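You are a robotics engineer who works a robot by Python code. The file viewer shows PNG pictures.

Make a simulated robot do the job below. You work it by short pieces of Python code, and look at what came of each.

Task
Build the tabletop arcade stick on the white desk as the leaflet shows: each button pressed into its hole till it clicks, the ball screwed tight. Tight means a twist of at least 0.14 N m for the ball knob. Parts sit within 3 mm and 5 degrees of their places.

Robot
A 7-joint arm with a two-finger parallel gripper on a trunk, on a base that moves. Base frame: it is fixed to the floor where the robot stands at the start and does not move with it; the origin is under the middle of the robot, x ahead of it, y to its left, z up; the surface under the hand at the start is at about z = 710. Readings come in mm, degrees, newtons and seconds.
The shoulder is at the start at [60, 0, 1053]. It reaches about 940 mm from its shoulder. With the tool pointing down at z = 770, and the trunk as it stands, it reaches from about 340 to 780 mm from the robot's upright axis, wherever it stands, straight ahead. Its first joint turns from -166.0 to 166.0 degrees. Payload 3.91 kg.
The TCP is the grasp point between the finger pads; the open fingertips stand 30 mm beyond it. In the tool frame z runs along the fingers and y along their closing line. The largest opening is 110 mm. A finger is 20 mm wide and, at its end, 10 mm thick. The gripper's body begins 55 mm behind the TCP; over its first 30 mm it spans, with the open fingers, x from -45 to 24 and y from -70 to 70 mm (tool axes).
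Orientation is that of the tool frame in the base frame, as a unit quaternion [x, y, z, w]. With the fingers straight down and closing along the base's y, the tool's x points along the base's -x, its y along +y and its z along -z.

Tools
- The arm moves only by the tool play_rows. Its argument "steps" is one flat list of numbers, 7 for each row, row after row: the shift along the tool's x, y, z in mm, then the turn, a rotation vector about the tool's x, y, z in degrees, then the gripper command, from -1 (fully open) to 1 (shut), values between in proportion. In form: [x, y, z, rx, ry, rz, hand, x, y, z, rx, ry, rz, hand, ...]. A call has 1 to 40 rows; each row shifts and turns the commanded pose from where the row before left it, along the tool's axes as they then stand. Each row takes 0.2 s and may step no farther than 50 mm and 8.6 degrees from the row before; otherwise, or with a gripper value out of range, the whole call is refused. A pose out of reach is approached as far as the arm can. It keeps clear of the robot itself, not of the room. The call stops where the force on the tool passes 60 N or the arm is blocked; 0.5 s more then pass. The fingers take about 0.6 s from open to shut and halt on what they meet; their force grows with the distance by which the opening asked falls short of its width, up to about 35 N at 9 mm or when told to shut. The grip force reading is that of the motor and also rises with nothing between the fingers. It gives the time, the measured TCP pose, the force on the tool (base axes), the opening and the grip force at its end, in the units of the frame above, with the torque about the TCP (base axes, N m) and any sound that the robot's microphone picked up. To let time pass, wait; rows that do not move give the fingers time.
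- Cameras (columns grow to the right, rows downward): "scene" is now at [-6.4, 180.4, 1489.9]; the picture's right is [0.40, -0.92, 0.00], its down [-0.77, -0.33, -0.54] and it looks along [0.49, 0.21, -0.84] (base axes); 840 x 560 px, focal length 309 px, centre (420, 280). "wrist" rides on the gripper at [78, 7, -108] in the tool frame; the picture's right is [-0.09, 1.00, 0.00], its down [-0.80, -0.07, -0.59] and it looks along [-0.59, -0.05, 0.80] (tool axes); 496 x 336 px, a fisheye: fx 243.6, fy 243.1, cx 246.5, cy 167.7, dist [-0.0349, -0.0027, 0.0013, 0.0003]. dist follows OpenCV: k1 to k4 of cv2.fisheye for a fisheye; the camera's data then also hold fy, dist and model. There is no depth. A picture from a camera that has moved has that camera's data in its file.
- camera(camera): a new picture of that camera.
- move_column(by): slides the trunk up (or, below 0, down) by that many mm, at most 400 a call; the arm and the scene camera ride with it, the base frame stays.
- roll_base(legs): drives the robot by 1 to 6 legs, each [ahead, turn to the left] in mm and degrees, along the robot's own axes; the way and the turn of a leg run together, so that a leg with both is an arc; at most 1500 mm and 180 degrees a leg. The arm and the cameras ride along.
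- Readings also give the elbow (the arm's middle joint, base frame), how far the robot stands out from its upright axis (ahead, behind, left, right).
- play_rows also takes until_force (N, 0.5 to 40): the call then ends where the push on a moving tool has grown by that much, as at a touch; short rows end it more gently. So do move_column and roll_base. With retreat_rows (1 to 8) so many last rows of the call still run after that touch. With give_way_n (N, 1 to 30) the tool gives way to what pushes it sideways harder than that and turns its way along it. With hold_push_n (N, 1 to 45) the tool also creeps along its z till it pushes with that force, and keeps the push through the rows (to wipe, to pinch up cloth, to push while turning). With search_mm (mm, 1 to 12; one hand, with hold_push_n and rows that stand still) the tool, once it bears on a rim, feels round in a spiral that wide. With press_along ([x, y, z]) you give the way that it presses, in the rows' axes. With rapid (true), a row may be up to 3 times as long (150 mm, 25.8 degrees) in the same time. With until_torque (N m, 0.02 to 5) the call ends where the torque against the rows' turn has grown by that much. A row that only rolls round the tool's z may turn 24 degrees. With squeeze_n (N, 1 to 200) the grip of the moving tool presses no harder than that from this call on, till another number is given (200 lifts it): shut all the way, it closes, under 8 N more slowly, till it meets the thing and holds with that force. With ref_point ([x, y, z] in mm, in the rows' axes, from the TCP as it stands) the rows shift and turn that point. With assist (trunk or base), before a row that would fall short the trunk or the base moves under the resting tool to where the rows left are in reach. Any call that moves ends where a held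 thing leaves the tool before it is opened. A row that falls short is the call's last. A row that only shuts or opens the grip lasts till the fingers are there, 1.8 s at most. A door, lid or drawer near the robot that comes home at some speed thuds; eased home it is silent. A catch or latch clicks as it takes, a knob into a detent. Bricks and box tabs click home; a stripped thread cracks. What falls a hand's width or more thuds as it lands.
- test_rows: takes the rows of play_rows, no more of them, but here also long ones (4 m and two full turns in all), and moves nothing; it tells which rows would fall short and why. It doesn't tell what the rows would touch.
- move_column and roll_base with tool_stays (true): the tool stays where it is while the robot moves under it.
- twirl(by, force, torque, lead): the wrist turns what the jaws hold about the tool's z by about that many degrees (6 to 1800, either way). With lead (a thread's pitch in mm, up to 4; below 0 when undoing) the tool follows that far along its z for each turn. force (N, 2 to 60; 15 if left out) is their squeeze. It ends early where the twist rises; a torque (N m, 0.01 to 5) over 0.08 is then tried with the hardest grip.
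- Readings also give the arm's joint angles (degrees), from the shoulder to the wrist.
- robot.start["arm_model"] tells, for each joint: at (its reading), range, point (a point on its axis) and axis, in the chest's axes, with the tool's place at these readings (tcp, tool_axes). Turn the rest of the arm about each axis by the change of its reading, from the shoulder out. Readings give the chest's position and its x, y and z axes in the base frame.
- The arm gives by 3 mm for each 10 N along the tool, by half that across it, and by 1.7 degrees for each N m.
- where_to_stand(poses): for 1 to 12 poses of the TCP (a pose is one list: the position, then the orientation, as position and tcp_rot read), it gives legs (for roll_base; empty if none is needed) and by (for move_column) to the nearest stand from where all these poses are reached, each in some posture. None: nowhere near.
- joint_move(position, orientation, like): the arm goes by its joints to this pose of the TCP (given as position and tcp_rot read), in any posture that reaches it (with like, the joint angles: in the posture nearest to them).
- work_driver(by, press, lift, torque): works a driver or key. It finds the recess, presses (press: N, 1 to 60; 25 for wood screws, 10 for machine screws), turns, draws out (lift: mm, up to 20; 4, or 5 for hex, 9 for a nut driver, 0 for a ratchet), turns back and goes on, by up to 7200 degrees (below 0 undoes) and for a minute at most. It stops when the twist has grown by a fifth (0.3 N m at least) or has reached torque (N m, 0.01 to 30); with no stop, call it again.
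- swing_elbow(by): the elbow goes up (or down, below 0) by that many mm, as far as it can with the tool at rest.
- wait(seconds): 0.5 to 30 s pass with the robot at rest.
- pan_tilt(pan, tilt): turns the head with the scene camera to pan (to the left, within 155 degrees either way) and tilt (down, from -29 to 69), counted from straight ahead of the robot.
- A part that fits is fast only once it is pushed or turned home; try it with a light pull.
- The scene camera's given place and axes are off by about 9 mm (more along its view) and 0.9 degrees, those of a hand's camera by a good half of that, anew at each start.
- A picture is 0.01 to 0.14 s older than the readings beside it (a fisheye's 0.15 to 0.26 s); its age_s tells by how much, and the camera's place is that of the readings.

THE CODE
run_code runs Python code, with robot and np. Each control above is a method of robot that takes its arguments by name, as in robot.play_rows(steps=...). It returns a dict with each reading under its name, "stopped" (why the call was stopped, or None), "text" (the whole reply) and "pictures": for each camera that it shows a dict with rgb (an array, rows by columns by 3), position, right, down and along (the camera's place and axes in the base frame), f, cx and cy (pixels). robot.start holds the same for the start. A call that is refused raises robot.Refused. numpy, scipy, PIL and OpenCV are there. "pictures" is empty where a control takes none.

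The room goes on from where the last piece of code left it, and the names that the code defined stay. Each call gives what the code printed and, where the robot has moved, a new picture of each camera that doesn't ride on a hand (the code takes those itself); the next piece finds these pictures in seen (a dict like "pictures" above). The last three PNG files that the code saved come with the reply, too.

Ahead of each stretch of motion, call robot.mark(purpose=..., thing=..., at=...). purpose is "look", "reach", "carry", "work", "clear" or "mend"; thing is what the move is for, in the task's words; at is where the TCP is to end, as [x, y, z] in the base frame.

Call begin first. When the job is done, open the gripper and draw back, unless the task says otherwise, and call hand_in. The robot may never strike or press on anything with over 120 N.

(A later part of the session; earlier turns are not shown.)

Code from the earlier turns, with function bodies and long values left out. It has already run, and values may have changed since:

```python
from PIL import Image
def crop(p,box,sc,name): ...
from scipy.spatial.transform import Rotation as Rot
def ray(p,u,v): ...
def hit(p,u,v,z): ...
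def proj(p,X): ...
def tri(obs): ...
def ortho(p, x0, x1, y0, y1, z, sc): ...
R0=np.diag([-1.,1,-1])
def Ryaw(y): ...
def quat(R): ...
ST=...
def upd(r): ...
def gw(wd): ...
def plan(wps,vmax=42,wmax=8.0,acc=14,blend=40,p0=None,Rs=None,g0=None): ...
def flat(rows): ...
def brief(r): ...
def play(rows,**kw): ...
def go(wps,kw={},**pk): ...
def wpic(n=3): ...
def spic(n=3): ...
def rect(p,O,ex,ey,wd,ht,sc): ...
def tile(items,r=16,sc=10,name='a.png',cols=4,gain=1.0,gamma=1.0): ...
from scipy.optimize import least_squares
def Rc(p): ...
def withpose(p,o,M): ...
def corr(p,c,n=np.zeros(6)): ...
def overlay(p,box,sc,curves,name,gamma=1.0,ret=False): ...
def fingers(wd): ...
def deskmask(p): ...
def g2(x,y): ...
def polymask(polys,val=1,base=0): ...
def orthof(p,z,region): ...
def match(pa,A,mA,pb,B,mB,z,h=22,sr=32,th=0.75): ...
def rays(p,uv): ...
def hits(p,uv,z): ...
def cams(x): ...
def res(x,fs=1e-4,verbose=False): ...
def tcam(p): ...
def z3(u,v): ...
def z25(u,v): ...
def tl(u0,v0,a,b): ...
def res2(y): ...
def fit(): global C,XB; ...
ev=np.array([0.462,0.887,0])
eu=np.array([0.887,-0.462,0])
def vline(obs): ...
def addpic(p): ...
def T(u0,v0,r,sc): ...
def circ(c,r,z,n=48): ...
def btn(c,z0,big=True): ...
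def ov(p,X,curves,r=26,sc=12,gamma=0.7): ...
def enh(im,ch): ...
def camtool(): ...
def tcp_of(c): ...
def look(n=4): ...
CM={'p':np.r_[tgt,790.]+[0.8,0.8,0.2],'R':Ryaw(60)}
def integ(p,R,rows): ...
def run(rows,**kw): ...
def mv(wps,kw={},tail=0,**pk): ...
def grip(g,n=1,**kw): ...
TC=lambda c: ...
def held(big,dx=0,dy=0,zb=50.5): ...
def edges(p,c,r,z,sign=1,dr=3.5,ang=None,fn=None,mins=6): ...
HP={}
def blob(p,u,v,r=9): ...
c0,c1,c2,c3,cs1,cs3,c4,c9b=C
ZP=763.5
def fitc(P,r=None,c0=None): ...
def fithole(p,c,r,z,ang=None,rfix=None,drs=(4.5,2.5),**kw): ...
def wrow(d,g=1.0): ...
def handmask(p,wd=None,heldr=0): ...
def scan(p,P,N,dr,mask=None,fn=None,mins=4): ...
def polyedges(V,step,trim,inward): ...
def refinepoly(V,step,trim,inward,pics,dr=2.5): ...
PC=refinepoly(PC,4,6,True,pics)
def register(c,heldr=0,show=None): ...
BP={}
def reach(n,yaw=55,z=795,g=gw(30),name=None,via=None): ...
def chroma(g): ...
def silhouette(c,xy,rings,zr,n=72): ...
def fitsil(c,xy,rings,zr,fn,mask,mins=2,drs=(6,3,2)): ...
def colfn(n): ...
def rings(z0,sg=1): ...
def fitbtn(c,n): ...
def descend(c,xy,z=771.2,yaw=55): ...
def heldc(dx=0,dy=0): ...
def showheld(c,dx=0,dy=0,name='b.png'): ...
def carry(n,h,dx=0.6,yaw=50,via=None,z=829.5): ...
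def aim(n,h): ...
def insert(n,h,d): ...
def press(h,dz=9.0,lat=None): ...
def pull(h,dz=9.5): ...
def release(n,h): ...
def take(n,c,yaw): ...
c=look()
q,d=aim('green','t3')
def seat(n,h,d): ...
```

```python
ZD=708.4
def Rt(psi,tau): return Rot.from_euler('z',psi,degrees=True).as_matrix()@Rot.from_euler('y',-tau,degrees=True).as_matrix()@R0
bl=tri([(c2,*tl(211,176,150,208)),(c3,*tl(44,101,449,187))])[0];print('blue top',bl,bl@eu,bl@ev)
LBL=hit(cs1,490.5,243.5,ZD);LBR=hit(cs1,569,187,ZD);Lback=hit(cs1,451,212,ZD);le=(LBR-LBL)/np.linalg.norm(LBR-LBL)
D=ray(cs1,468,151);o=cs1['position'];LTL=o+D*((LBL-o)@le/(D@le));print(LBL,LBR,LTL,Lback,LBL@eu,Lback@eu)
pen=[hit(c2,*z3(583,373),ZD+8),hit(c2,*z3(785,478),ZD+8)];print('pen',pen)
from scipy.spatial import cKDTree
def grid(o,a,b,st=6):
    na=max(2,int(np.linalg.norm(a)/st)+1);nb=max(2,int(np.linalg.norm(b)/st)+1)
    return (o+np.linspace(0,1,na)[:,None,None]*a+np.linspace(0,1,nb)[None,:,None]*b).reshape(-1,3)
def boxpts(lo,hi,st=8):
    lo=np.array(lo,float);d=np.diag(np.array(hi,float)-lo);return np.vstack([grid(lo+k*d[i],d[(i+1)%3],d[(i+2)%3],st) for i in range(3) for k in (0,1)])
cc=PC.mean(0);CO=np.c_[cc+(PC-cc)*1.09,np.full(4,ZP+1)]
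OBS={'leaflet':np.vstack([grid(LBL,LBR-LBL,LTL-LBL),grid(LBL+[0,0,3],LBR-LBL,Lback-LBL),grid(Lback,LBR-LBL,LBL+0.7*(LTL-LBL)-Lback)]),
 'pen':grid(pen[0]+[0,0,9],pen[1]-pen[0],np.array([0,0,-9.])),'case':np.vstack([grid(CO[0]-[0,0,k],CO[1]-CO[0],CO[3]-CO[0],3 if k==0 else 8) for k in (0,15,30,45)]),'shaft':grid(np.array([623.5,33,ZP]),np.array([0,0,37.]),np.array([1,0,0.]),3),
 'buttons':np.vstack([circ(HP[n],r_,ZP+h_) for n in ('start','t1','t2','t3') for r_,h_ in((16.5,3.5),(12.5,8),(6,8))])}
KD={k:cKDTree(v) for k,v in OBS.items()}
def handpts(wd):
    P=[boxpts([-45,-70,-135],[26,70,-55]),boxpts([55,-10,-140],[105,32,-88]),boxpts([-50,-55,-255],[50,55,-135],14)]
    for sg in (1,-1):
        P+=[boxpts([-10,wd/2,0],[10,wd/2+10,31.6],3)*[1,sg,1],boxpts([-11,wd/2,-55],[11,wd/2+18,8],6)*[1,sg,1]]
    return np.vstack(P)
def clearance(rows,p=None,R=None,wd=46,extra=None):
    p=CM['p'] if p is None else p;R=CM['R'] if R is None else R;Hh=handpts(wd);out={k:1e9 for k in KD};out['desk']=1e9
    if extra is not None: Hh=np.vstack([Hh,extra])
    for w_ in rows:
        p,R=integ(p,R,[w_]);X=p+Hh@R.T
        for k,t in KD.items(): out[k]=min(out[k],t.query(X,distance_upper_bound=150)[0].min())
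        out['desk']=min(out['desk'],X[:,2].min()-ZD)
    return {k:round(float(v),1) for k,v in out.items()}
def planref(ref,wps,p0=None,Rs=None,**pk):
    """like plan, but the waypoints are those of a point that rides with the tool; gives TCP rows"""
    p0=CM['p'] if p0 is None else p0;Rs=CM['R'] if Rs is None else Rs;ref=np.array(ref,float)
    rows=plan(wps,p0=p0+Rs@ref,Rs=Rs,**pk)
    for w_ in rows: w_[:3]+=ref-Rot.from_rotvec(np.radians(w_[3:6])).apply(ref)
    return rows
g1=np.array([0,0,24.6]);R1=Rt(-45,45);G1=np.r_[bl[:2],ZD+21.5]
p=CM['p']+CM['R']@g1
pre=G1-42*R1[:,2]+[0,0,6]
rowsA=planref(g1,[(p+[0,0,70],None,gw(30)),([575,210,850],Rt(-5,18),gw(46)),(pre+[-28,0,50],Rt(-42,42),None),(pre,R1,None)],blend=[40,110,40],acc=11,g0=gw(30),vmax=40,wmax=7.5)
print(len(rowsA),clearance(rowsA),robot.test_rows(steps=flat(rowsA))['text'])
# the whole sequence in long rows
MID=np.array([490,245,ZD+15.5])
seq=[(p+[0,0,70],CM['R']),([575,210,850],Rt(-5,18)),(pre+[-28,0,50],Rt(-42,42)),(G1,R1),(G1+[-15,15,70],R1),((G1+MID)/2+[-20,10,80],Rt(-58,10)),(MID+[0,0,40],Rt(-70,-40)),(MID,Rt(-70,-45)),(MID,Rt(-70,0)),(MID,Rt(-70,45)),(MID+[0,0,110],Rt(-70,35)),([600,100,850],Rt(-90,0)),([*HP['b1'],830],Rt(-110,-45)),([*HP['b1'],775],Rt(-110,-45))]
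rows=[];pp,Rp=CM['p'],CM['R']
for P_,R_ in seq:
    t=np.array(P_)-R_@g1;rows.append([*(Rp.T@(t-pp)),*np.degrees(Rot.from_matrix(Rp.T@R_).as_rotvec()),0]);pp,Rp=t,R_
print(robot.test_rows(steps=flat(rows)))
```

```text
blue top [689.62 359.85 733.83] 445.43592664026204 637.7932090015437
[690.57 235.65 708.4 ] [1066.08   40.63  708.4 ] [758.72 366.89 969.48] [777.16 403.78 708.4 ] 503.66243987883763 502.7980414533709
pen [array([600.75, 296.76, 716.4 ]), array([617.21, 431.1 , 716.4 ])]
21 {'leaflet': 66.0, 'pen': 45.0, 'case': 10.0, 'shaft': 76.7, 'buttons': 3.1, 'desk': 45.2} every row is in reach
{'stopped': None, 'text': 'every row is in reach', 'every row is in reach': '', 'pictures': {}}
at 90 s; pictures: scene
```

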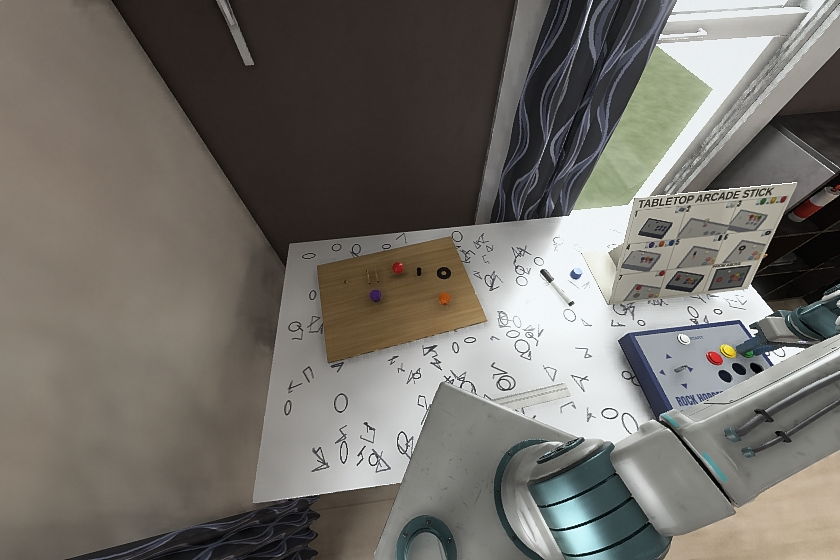

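```python
release('green','t3')
robot.mark(purpose='reach',thing='blue button',at=[float(v) for v in G1-R1@g1])
r=run(np.vstack([rowsA,[0,0,0,0,0,0,gw(46)]]))
c=look();cb1=c
crop(c,(0,0,496,230),3,'a.png')
def btnd(xy,z0=ZD): return [circ(xy,14.4,z0+27.6),circ(xy,16.5,z0+7.8),circ(xy,16.5,z0+4.5),circ(xy,12.5,z0+0.8)]
Image.fromarray(np.hstack([ov(c,[*bl[:2],ZD+15],btnd(bl[:2]),r=40,sc=9),ov(c,[*bl[:2],ZD+15],[],r=40,sc=9)])).save('b.png')
```

```text
t 91.0 pos [802.5, -32.0, 799.5] yaw 50.1 z [-0.003, -0.004, -1.0] F [-0.2, 0.7, 0.1] T [0.02, -0.02, 0.01] w 29.8 gf 0.1 stopped None q [43.2, 62.3, 4.3, 67.2, -5.2, 50.8, -55.6]
    {'mean force': [-0.89, 0.15, 0.28], "joints allow a turn about the tool's z of": [260.0, -140.0]}
    read-cmd [ 2.02  0.61 -1.14] rot [-0.2   0.16  0.05]
t 95.6 pos [655.2, 393.0, 784.2] yaw -44.4 z [0.502, -0.501, -0.705] F [0.1, 0.2, -0.1] T [0.02, -0.02, 0.02] w 43.9 gf 0.0 stopped None q [-50.8, 83.7, -62.4, 83.4, 28.2, 43.0, 81.1]
    {"joints allow a turn about the tool's z of": [110.0, -310.0]}
    read-cmd [-1.12 -0.15  1.21] rot [-0.31  0.1   0.31]
cam-derived tcp [655.51 392.5  784.05] read [655.2 393.  784.2]
at 96 s; pictures: scene, a.png, b.png
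```

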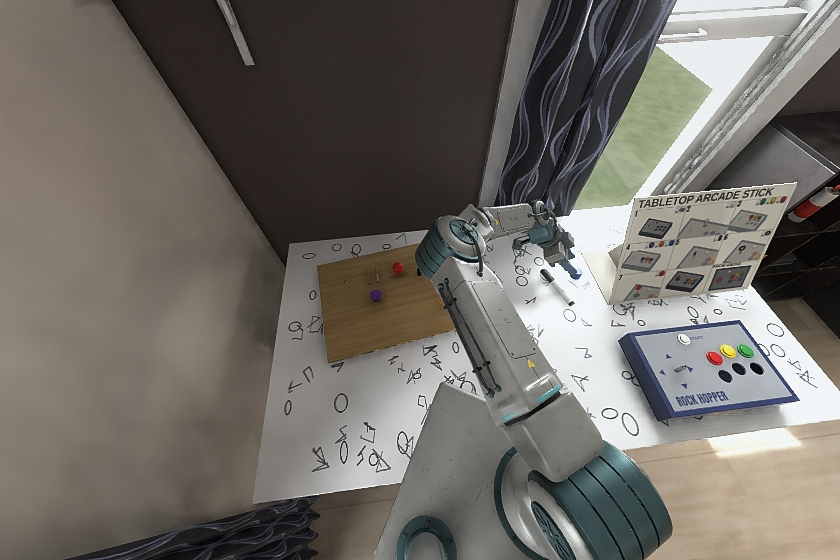

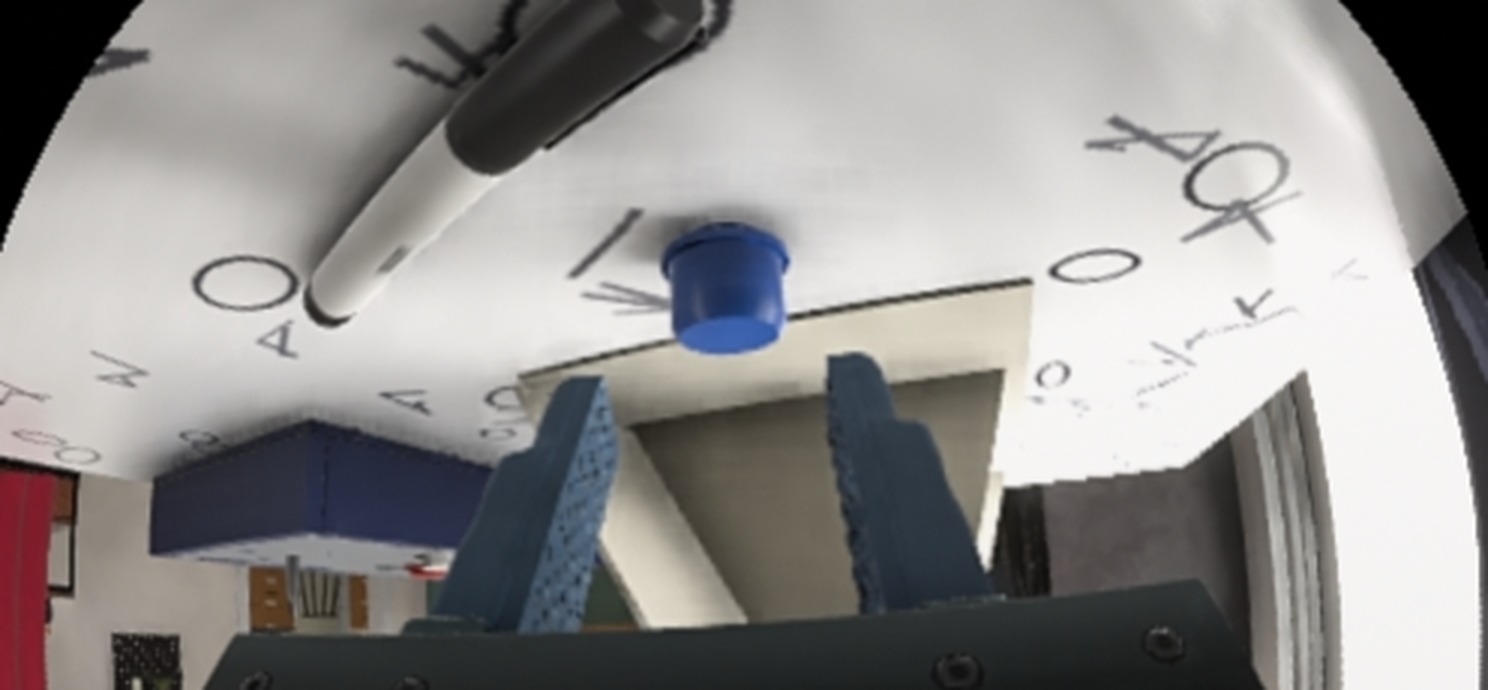

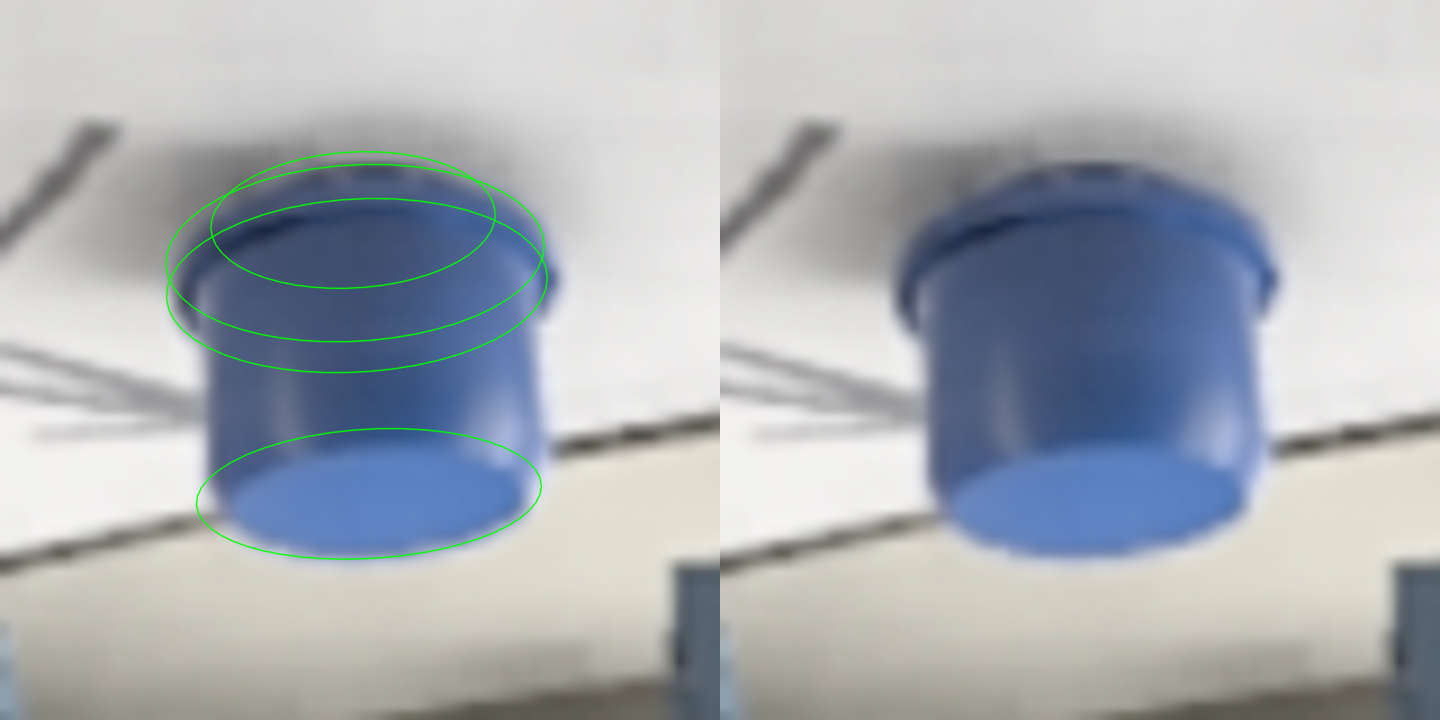

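```python
u0,v0=np.round(proj(c,[*bl[:2],ZD+15]));tt=T(u0,v0,40,9)
X,rs=tri([(c2,*tl(211,176,150,208)),(c3,*tl(44,101,449,187)),(c,*tt([(376,502)])[0])]);print(X,rs)
G1=np.r_[X[:2],ZD+22.0]
off=c['tcp']-CM['p']
rows=planref(g1,[(G1-off,R1,gw(44))],acc=4,vmax=5)
print(clearance(rows))
r=run(rows,until_force=3)
c=look()
Image.fromarray(np.hstack([ov(c,[*X[:2],ZD+15],btnd(X[:2]),r=50,sc=7),ov(c,[*X[:2],ZD+15],[[c['tcp']+c['R']@g1]],r=50,sc=7)])).save('b.png');print(c['tcp']+c['R']@g1,r['elbow'])
```

```text
[689.08 360.07 735.39] [array([0.1, 0.3]), array([-0.3,  0.3]), array([-1.2, -1.4])]
{'leaflet': 41.3, 'pen': 36.5, 'case': 1000000000.0, 'shaft': 1000000000.0, 'buttons': 1000000000.0, 'desk': 8.8}
t 98.2 pos [676.8, 371.5, 746.6] yaw -44.3 z [0.5, -0.5, -0.707] F [0.5, 0.7, 0.8] T [0.01, 0.01, -0.03] w 43.9 gf 0.0 stopped None q [-46.7, 87.1, -60.6, 81.0, 29.0, 39.8, 81.1]
    {"joints allow a turn about the tool's z of": [110.0, -310.0]}
    read-cmd [-0.94 -1.28 -0.06] rot [-0.25  0.24  0.33]
cam-derived tcp [677.87 371.53 748.34] read [676.8 371.5 746.6]
[689.64 359.23 730.07] [267.1, 429.1, 1053.9]
at 98 s; pictures: scene, b.png
```

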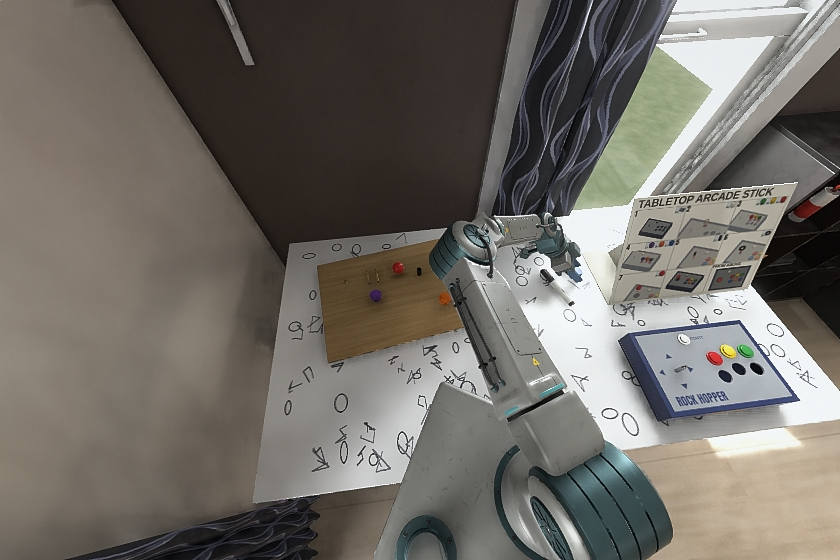

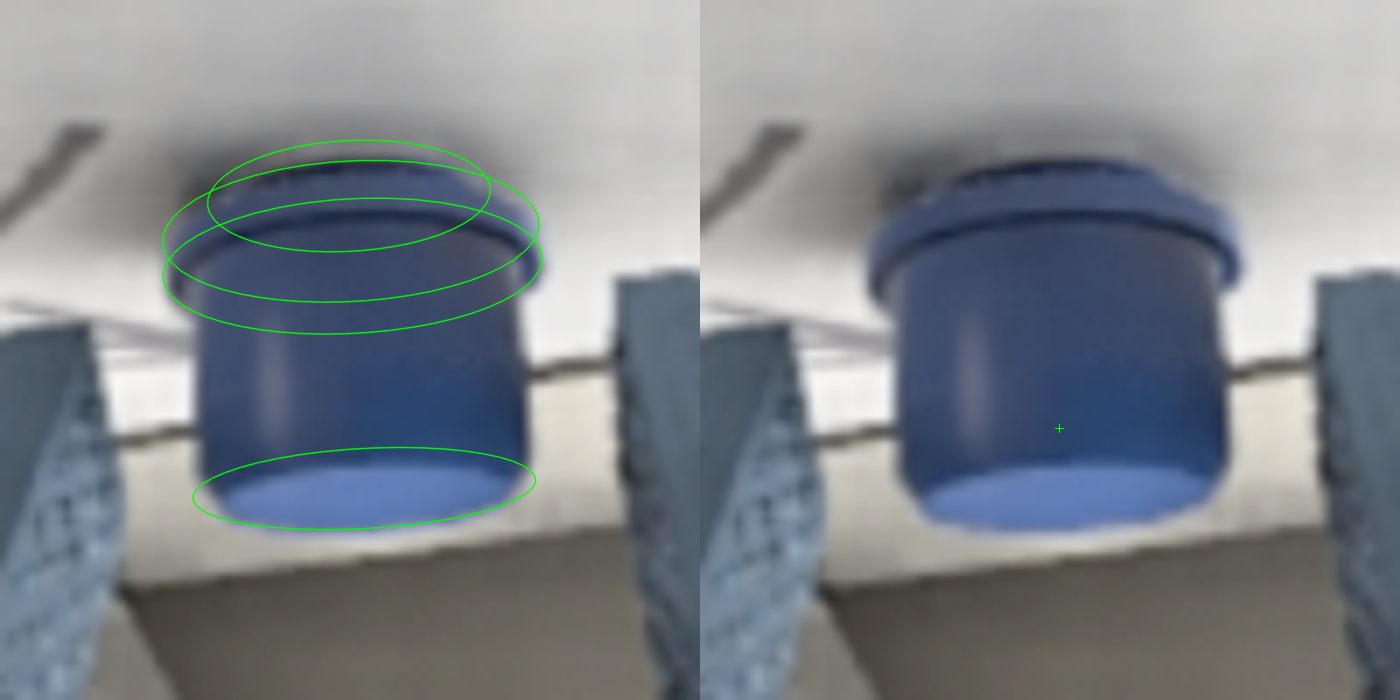

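```python
r=grip(1.0)
assert 26.5<r['width']<30
c=look();cb2=c
R2=Rt(-70,-51);MID=np.array([490,245,ZD+15.0])
p=CM['p']+CM['R']@g1
rows=planref(g1,[(p+[-8,8,55],None,1),((p+MID)/2+[-25,10,75],Rt(-58,5),1),(MID+[0,0,45],Rt(-70,-48),1),(MID+[0,0,8],R2,1)],blend=[30,100,30],acc=11,vmax=40,wmax=7)
cl=clearance(rows,wd=28);t=robot.test_rows(steps=flat(rows))['text'];print(len(rows),cl,t)
assert min(cl['leaflet'],cl['pen'],cl['case'],cl['shaft'])>25 and 'every row' in t
robot.mark(purpose='carry',thing='blue button',at=[float(v) for v in MID-R2@g1])
r=run(np.vstack([rows,[0,0,0,0,0,0,1]]));print(r['elbow'])
c=look();cb3=c
crop(c,(0,0,496,230),3,'a.png');print(c['tcp']+c['R']@g1)
Image.fromarray(np.hstack([ov(TC(cb2),g1,[],r=50,sc=7),ov(TC(c),g1,[],r=50,sc=7)])).save('b.png')
```

```text
t 98.7 pos [676.4, 371.5, 746.4] yaw -44.4 z [0.501, -0.499, -0.707] F [-0.5, 0.0, -0.1] T [0.0, 0.01, 0.0] w 27.8 gf 34.9 stopped None q [-46.8, 87.1, -60.6, 81.0, 29.0, 39.7, 81.2]
    {'mean force': [-0.2, -0.09, -0.09], "joints allow a turn about the tool's z of": [110.0, -310.0]}
    read-cmd [-1.34 -1.28 -0.26] rot [-0.15  0.19  0.37]
cam-derived tcp [677.5  371.65 748.08] read [676.4 371.5 746.4]
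20 {'leaflet': 47.2, 'pen': 43.4, 'case': 16.0, 'shaft': 50.5, 'buttons': 103.1, 'desk': 10.8} every row is in reach
Traceback (most recent call last):
  File "code49", line 9, in <module>
    assert min(cl['leaflet'],cl['pen'],cl['case'],cl['shaft'])>25 and 'every row' in t
           ^^^^^^^^^^^^^^^^^^^^^^^^^^^^^^^^^^^^^^^^^^^^^^^^^^^^^^^^^^^^^^^^^^^^^^^^^^^
AssertionError
at 99 s; pictures: scene
```

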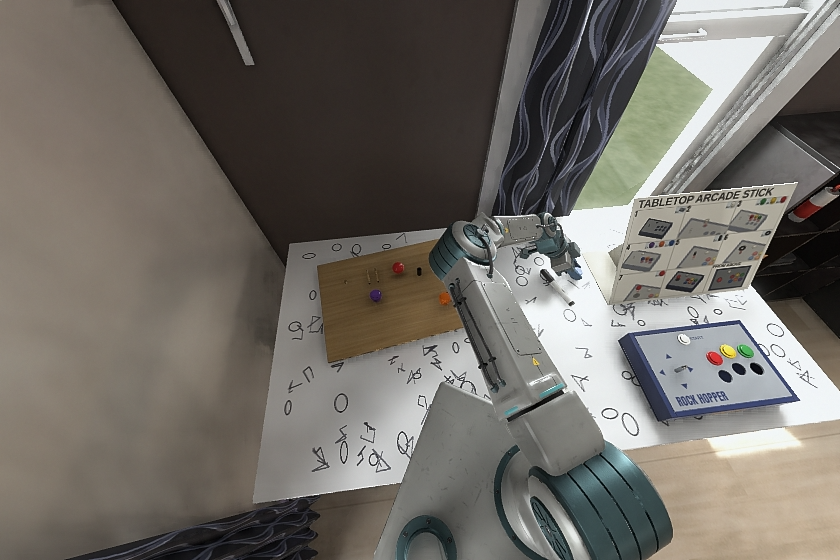

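```python
MID=np.array([478,292,ZD+15.0])
rows=planref(g1,[(p+[-8,8,55],None,1),((p+MID)/2+[-15,0,70],Rt(-58,0),1),(MID+[0,0,45],Rt(-70,-48),1),(MID+[0,0,8],R2,1)],blend=[30,100,30],acc=11,vmax=40,wmax=7)
cl=clearance(rows,wd=28);t=robot.test_rows(steps=flat(rows))['text'];print(len(rows),cl,t)
assert min(cl['leaflet'],cl['pen'],cl['case'],cl['shaft'])>25 and 'every row' in t
robot.mark(purpose='carry',thing='blue button',at=[float(v) for v in MID-R2@g1])
r=run(np.vstack([rows,[0,0,0,0,0,0,1]]));print(r['elbow'])
c=look();cb3=c
crop(c,(0,0,496,230),3,'a.png');print(c['tcp']+c['R']@g1)
Image.fromarray(np.hstack([ov(TC(cb2),g1,[],r=50,sc=7),ov(TC(c),g1,[],r=50,sc=7)])).save('b.png')
```

```text
20 {'leaflet': 47.2, 'pen': 43.4, 'case': 41.4, 'shaft': 81.3, 'buttons': 122.6, 'desk': 10.8} every row is in reach
t 103.2 pos [484.5, 272.0, 748.1] yaw -70.4 z [-0.269, 0.727, -0.632] F [-0.8, 0.0, 0.5] T [0.0, -0.04, 0.01] w 27.6 gf 34.8 stopped None q [13.0, 58.2, -11.2, 121.9, 83.7, 60.3, -0.4]
    {"joints allow a turn about the tool's z of": [170.0, -170.0]}
    read-cmd [-0.04 -2.04  1.22] rot [-0.27  0.25 -0.  ]
[488.2, 171.9, 1222.3]
cam-derived tcp [485.51 272.75 747.33] read [484.5 272.  748.1]
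[478.4  290.28 732.19]
at 103 s; pictures: scene, a.png, b.png
```

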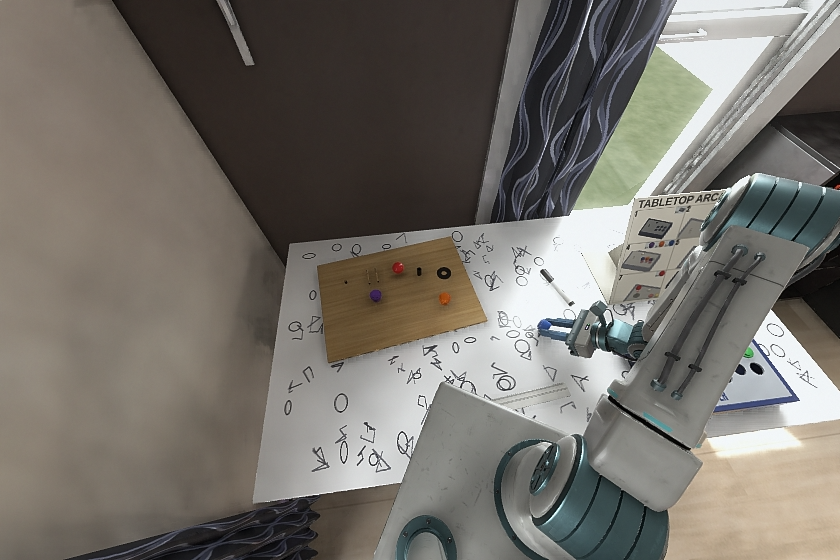

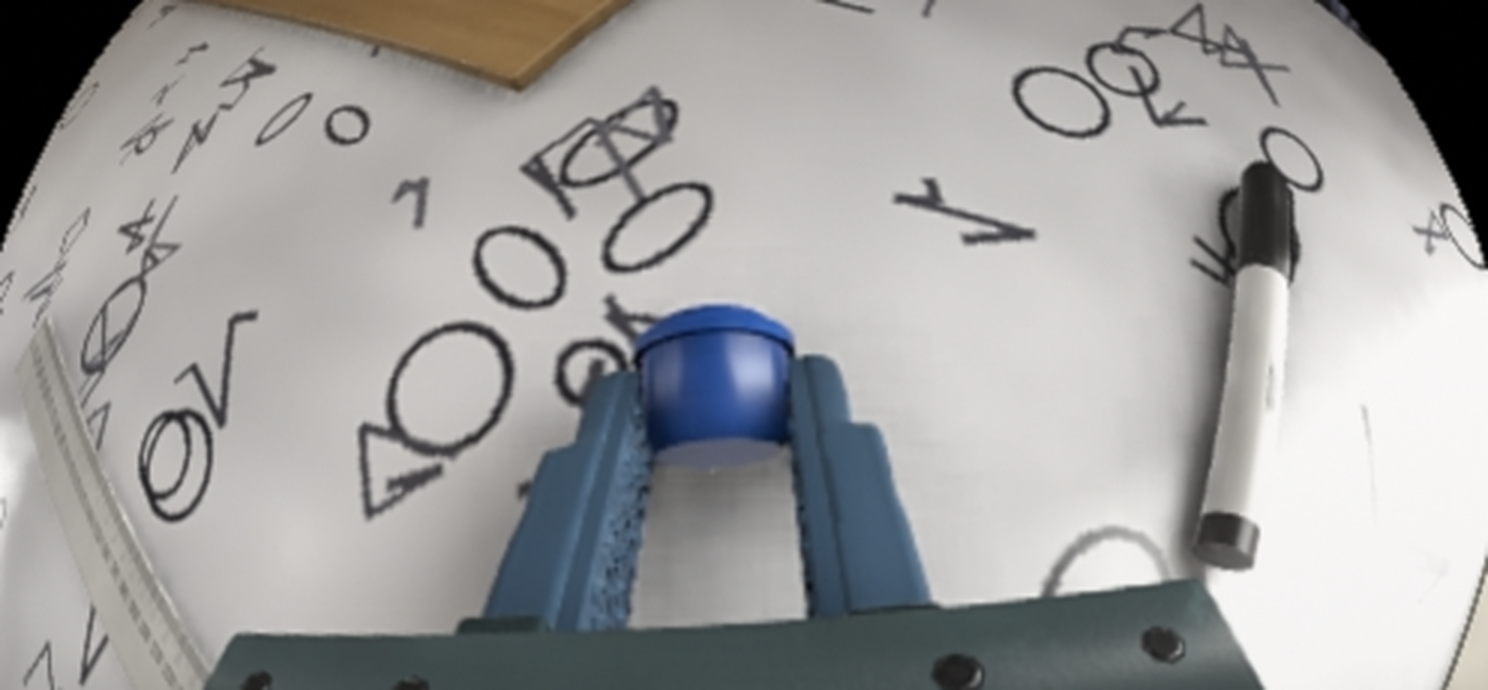

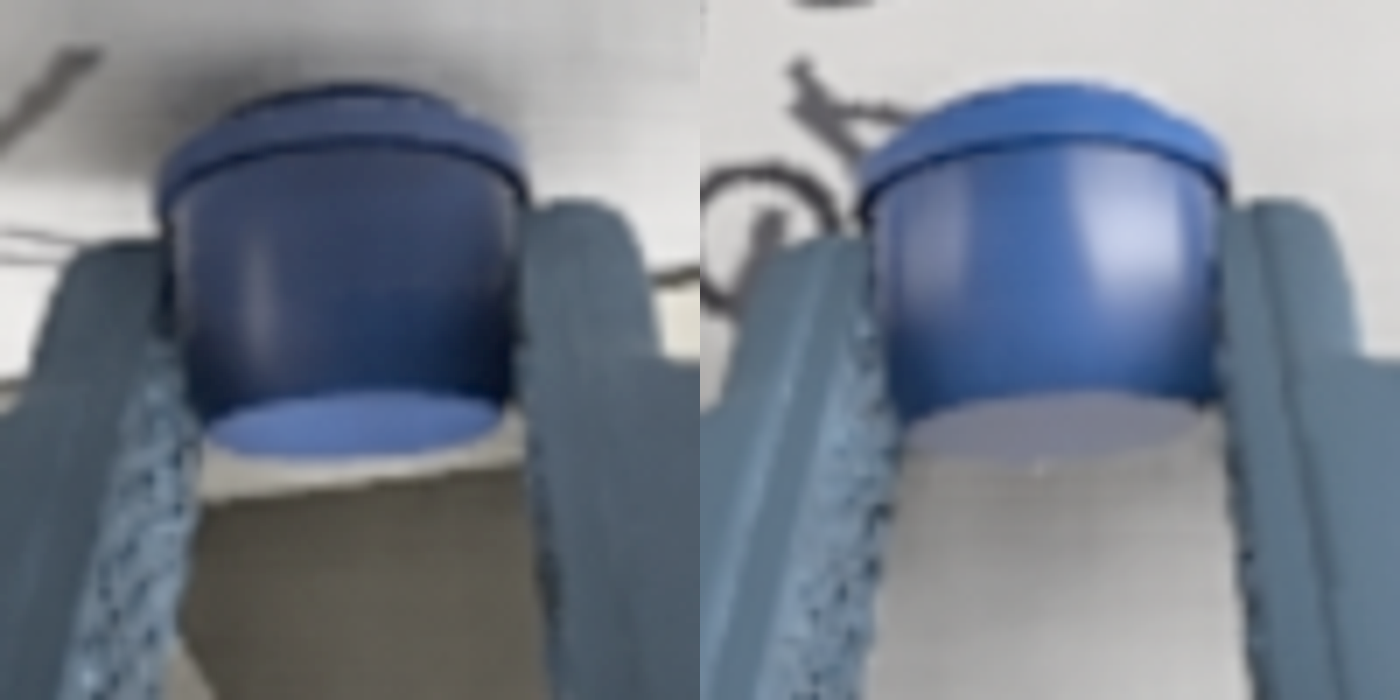

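```python
r=run([wrow([0,0,-3]),wrow([0,0,-2.5]),wrow([0,0,-1.5])]+[wrow([0,0,-1])]*4,until_force=2.5)
print(ST['pos']+ST['R']@g1)
if r['ft_force'][2]>1.2 or r['stopped']:
    r=run([wrow([0,0,0.3],gw(27)),wrow([0,0,0.3],gw(32)),wrow([0,0,0.5],gw(39)),wrow([0,0,0.5],gw(39))])
c=look();cb4=c;print(c['tcp']+c['R']@g1)
Image.fromarray(np.hstack([ov(TC(cb3),g1,[],r=50,sc=7),ov(TC(c),g1,[],r=50,sc=7)])).save('b.png')
```

```text
t 105.2 pos [484.6, 273.1, 740.0] yaw -70.4 z [-0.269, 0.727, -0.632] F [-0.2, 0.2, 1.0] T [0.05, 0.0, -0.02] w 27.6 gf 35.0 stopped stopped in row 7: the force on the tool changed by as much as was asked; the commanded pose now lies on the row's line, as far along as the tool got q [13.3, 59.5, -10.9, 121.2, 84.2, 60.1, -1.0]
    {"joints allow a turn about the tool's z of": [170.0, -170.0], 'stopped in row 7': "the force on the tool changed by as much as was asked; the commanded pose now lies on the row's line, as far along as the tool got"}

    read-cmd [-0.03  0.03  0.3 ] rot [-0.27  0.25 -0.  ]
[477.99 290.99 724.46]
t 106.5 pos [484.4, 273.5, 739.1] yaw -70.1 z [-0.267, 0.731, -0.628] F [0.8, -0.8, 0.7] T [0.0, -0.01, -0.02] w 39.3 gf 0.0 stopped None q [13.5, 59.5, -10.8, 121.3, 84.3, 60.3, -1.5]
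    {"joints allow a turn about the tool's z of": [170.0, -170.0]}
    read-cmd [-0.23  0.43 -2.2 ] rot [ 0.08  0.13 -0.01]
cam-derived tcp [483.9  272.63 739.52] read [484.4 273.5 739.1]
[477.6  291.07 723.88]
at 107 s; pictures: scene, b.png
```

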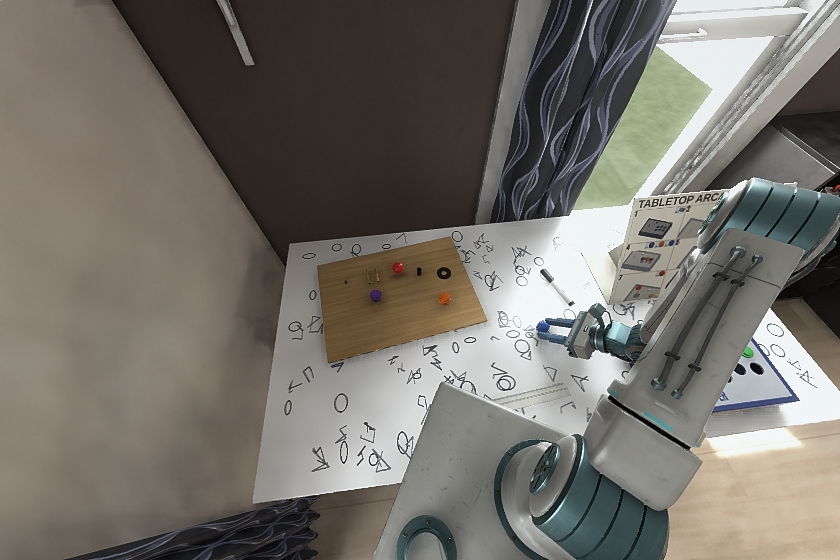

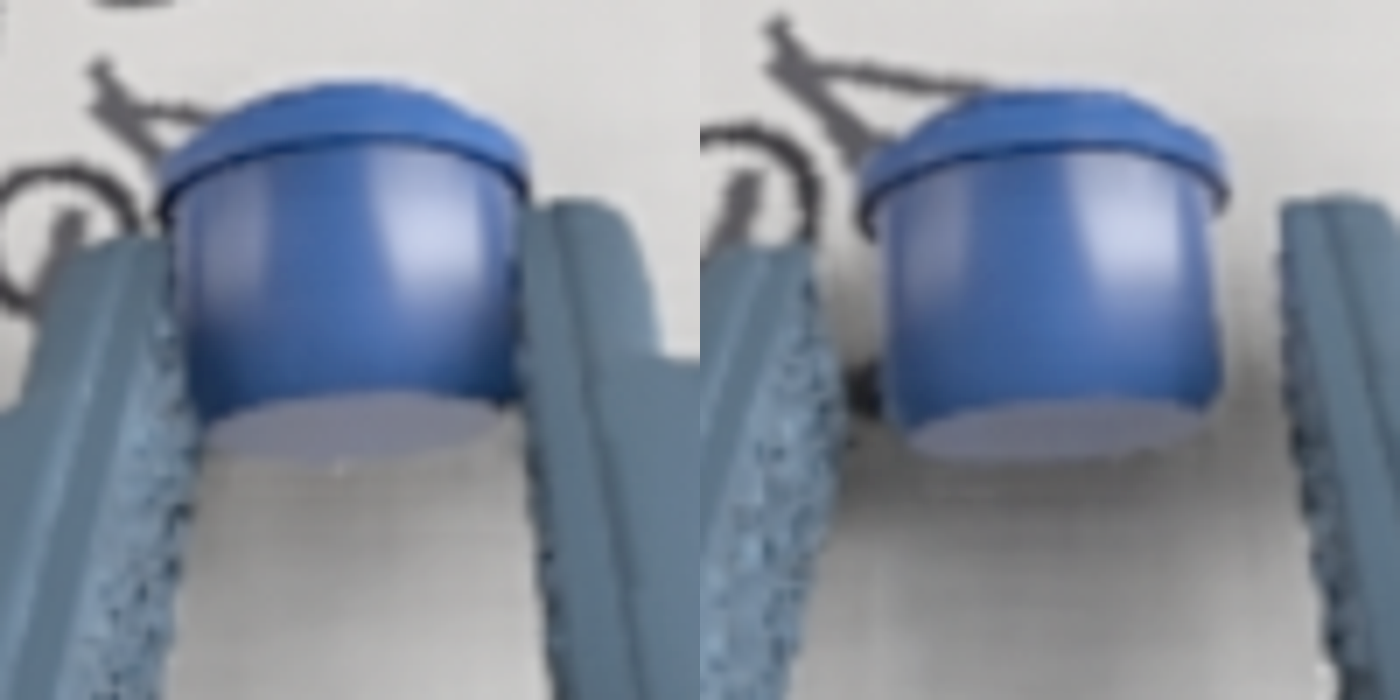

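```python
PROF=[(0,12.6),(2.6,14.65),(19.7,14.65),(19.7,16.5),(23.2,16.5),(23.2,12.5),(27.3,12.5)]
def ring3(o,a,h,r,n=60):
    a=a/np.linalg.norm(a);b=np.cross(a,[0,1,0.01]);b/=np.linalg.norm(b);d=np.cross(a,b);t=np.linspace(0,2*np.pi,n+1)
    return o+(h-21.45)*a+r*(np.cos(t)[:,None]*b+np.sin(t)[:,None]*d)
def axis(az,el): az,el=np.radians([az,el]);return np.array([np.cos(el)*np.cos(az),np.cos(el)*np.sin(az),np.sin(el)])
def ringdist(c,o,a,h,r,uv):
    Q=proj(c,ring3(o,a,h,r,240));A,B=Q[:-1],Q[1:];d=B-A
    t=np.clip(((uv[:,None]-A)*d).sum(-1)/(d*d).sum(-1),0,1);e=uv[:,None]-(A+t[...,None]*d);D=np.linalg.norm(e,axis=-1);k=D.argmin(1);i=np.arange(len(uv))
    return D[i,k]*np.sign(d[k,0]*e[i,k,1]-d[k,1]*e[i,k,0])
u0,v0=np.round(proj(TC(c),g1));tt=T(u0,v0,50,7)
obs=[((0,12.6),tt([(905,441),(960,411),(1060,397),(1150,399),(1210,417),(1150,447),(1050,461),(960,459)])),((19.7,16.5),tt([(860,208),(900,182),(960,159),(1040,147),(1120,149),(1190,166),(1231,196)]))]
def f(x): return np.r_[np.concatenate([ringdist(c,x[:3],axis(x[3],x[4]),*k,uv) for k,uv in obs])/0.4,(x[2]-725)/0.7,(x[4]-6)/2]
o=least_squares(f,[472.5,305.1,725,110,6]);print(o.x,np.abs(o.fun).max())
FB=o.x[:3];az=o.x[3]
Image.fromarray(ov(c,FB,[ring3(FB,axis(*o.x[3:]),h,r_) for h,r_ in PROF],r=50,sc=8)).save('a.png')
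assert abs(az-110)<5 and np.linalg.norm(FB-[472.5,305.1,725])<4
g2p=np.array([-2,0,26.]);psi=az-180;R3=Rt(psi,47)
off=c['tcp']-CM['p'];off[2]*=0.3
p=CM['p']+CM['R']@g2p
rows=planref(g2p,[((p+FB)/2+[0,0,7],Rt(-70,-22),gw(48)),(FB-off+[0,0,7],Rt(psi,22),gw(48)),(FB-off+[0,0,1.0],R3,gw(48))],blend=100,acc=10,vmax=40,wmax=6.5)
cl=clearance(rows,wd=48);t=robot.test_rows(steps=flat(rows))['text'];print(len(rows),cl,t)
assert 'every row' in t
robot.mark(purpose='reach',thing='blue button',at=[float(v) for v in FB-R3@g2p])
r=run(np.vstack([rows,[0,0,0,0,0,0,gw(48)]]));print(r['elbow'])
c=look();cb5=c;print(c['tcp']+c['R']@g2p-FB)
Image.fromarray(np.hstack([ov(c,FB,[ring3(FB,axis(*o.x[3:]),h,r_) for h,r_ in PROF],r=55,sc=7),ov(c,FB,[[c['tcp']+c['R']@g2p]],r=55,sc=7)])).save('b.png');print(np.round(proj(c,FB)))
```

```text
[472.5  304.67 724.5  110.33   7.01] 1.8240894163693269
20 {'leaflet': 119.9, 'pen': 70.1, 'case': 38.9, 'shaft': 80.3, 'buttons': 121.5, 'desk': 5.1} every row is in reach
t 110.9 pos [466.3, 324.2, 741.9] yaw -69.6 z [0.246, -0.69, -0.68] F [0.4, -0.4, 0.2] T [-0.01, 0.01, 0.01] w 46.3 gf 0.1 stopped None q [-68.3, 83.9, -57.3, 105.0, 33.9, 52.3, 102.6]
    {"joints allow a turn about the tool's z of": [90.0, -350.0]}
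    read-cmd [ 0.4   0.42 -0.46] rot [-0.26  0.31 -0.33]
[121.5, 442.9, 1074.2]
cam-derived tcp [466.27 324.   742.15] read [466.3 324.2 741.9]
[0.7  0.23 1.3 ]
[238. 139.]
at 111 s; pictures: scene, a.png, b.png
```

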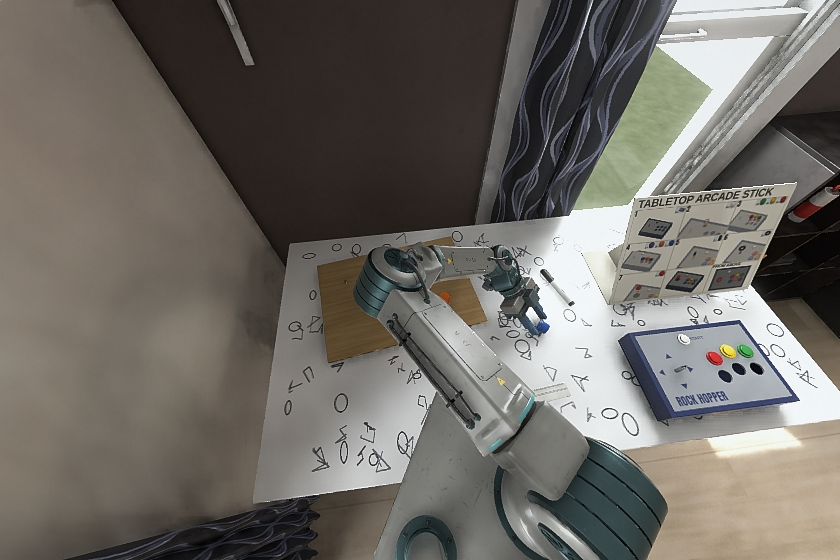

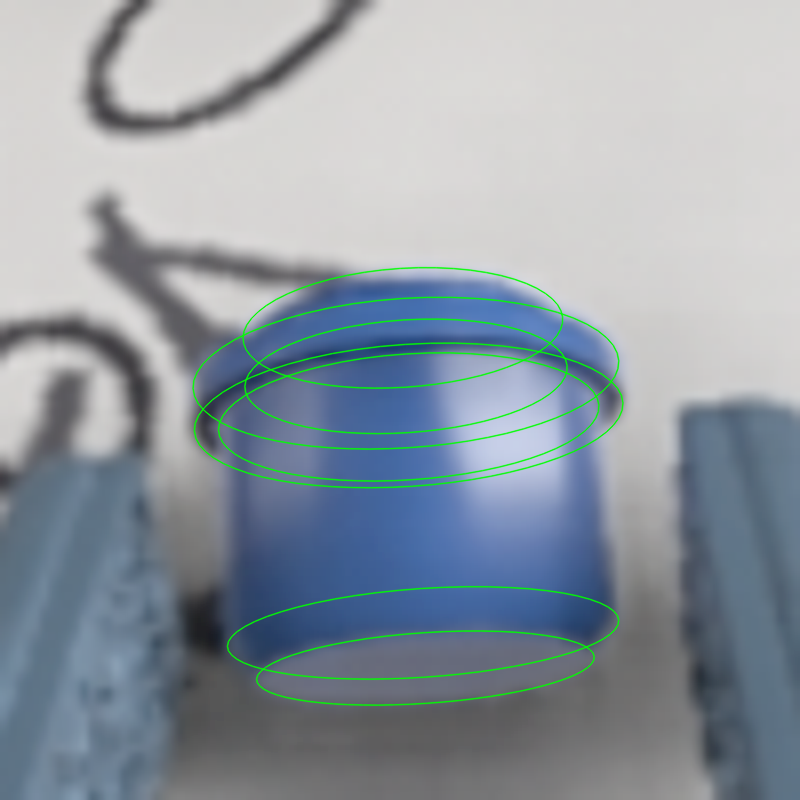

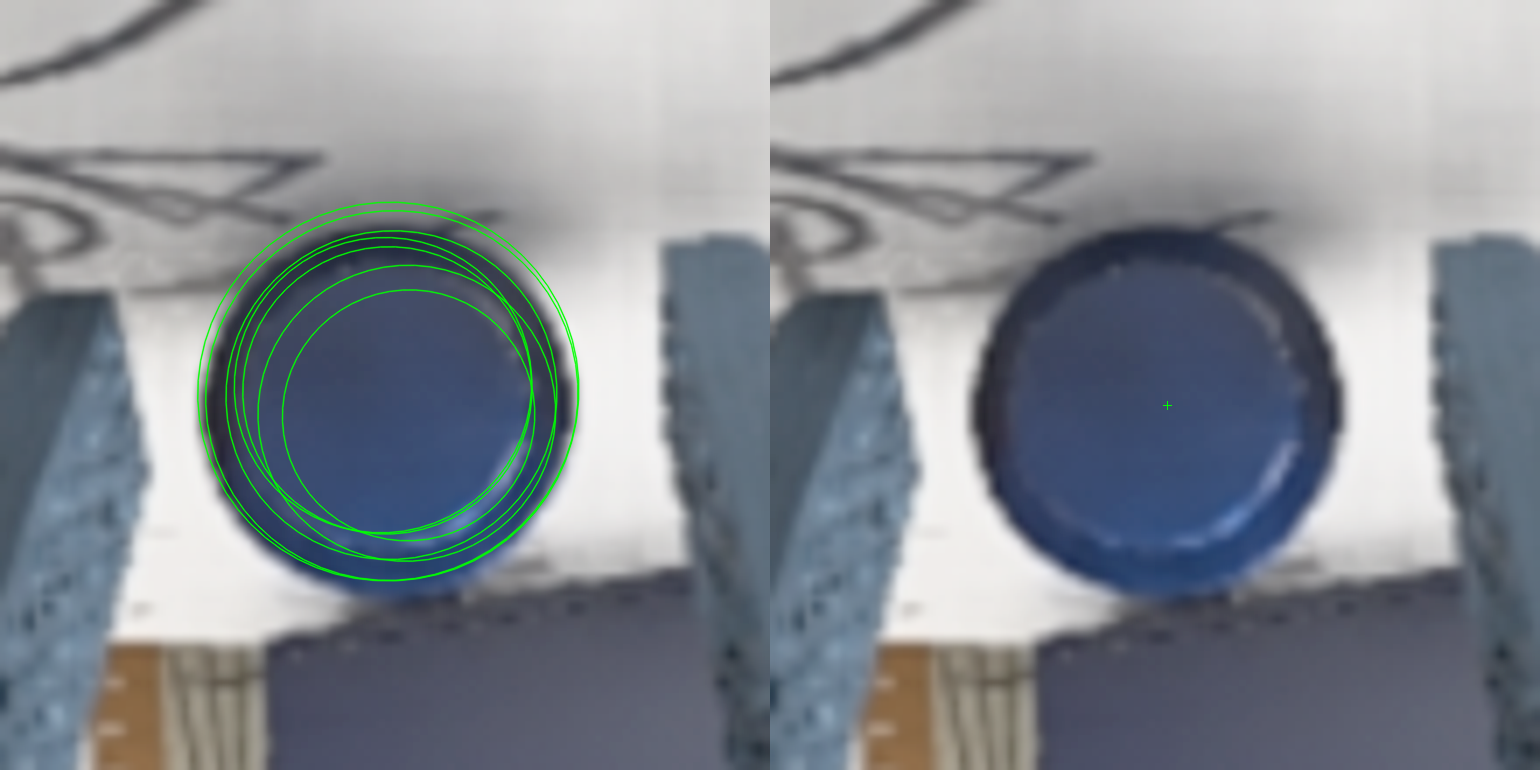

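```python
r=run([wrow(-0.6*CM['R'][:,1],gw(38)),wrow([0,0,0],gw(30)),wrow([0,0,0],1),wrow([0,0,0],1)])
c=look();cb6=c
aT=cb5['R'].T@axis(az,6.5);oT=cb5['R'].T@(FB+[0,0,2.0]-cb5['tcp']);print(aT,oT)
def fitflange(c,oT,aT,mask):
    tc=TC(c);o_=oT.copy();b=np.cross(aT,[0,1,0]);b/=np.linalg.norm(b);d=np.cross(aT,b)
    for dr in (3,2):
        t=np.linspace(0,2*np.pi,72,endpoint=False);N=np.cos(t)[:,None]*b+np.sin(t)[:,None]*d
        side=np.sign(((o_+16.5*N-tc['position'])*N).sum(1));P=o_+16.5*N+1.5*side[:,None]*aT
        uv,ok=scan(tc,P,N,dr,mask,lambda g:g[...,0],4);D=rays(tc,uv[ok]);X=tc['position']+D*(((P[ok]-tc['position'])@aT)/(D@aT))[:,None]
        e=((X-P[ok])*N[ok]).sum(1);A=np.c_[np.cos(t[ok]),np.sin(t[ok]),np.ones(ok.sum())]
        s_=least_squares(lambda x:A@x-e,np.zeros(3),loss='soft_l1',f_scale=0.15);o_=o_+s_.x[0]*b+s_.x[1]*d
    print('flange',o_,'dr',s_.x[2].round(2),ok.sum(),np.median(np.abs(s_.fun)).round(2));return o_
o5=fitflange(cb5,oT,aT,None);o6=fitflange(c,oT,aT,handmask(c))
Image.fromarray(np.hstack([ov(TC(k),g2p,[ring3(o_,aT,h,r_) for h,r_ in [(23,16.5),(26.6,12.5)]],r=45,sc=8) for k,o_ in ((cb5,o5),(c,o6))])).save('b.png')
```

```text
t 112.4 pos [464.6, 323.3, 741.9] yaw -69.7 z [0.255, -0.685, -0.683] F [-0.2, 0.4, 0.4] T [0.0, 0.02, -0.03] w 31.9 gf 34.5 stopped None q [-68.6, 83.7, -57.3, 105.5, 34.1, 51.7, 102.6]
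    {'mean force': [0.1, -0.06, -0.43], "joints allow a turn about the tool's z of": [90.0, -350.0]}
    read-cmd [-0.74 -0.27 -0.46] rot [ 0.1  -0.01  0.03]
cam-derived tcp [465.57 323.76 741.93] read [464.6 323.3 741.9]
[ 0.59 -0.   -0.81] [-2.49 -0.74 25.51]
flange [-2.1  -0.99 25.8 ] dr -0.39 72 0.1
flange [-2.75 -0.06 25.32] dr -0.43 42 0.14
at 112 s; pictures: scene, b.png
```

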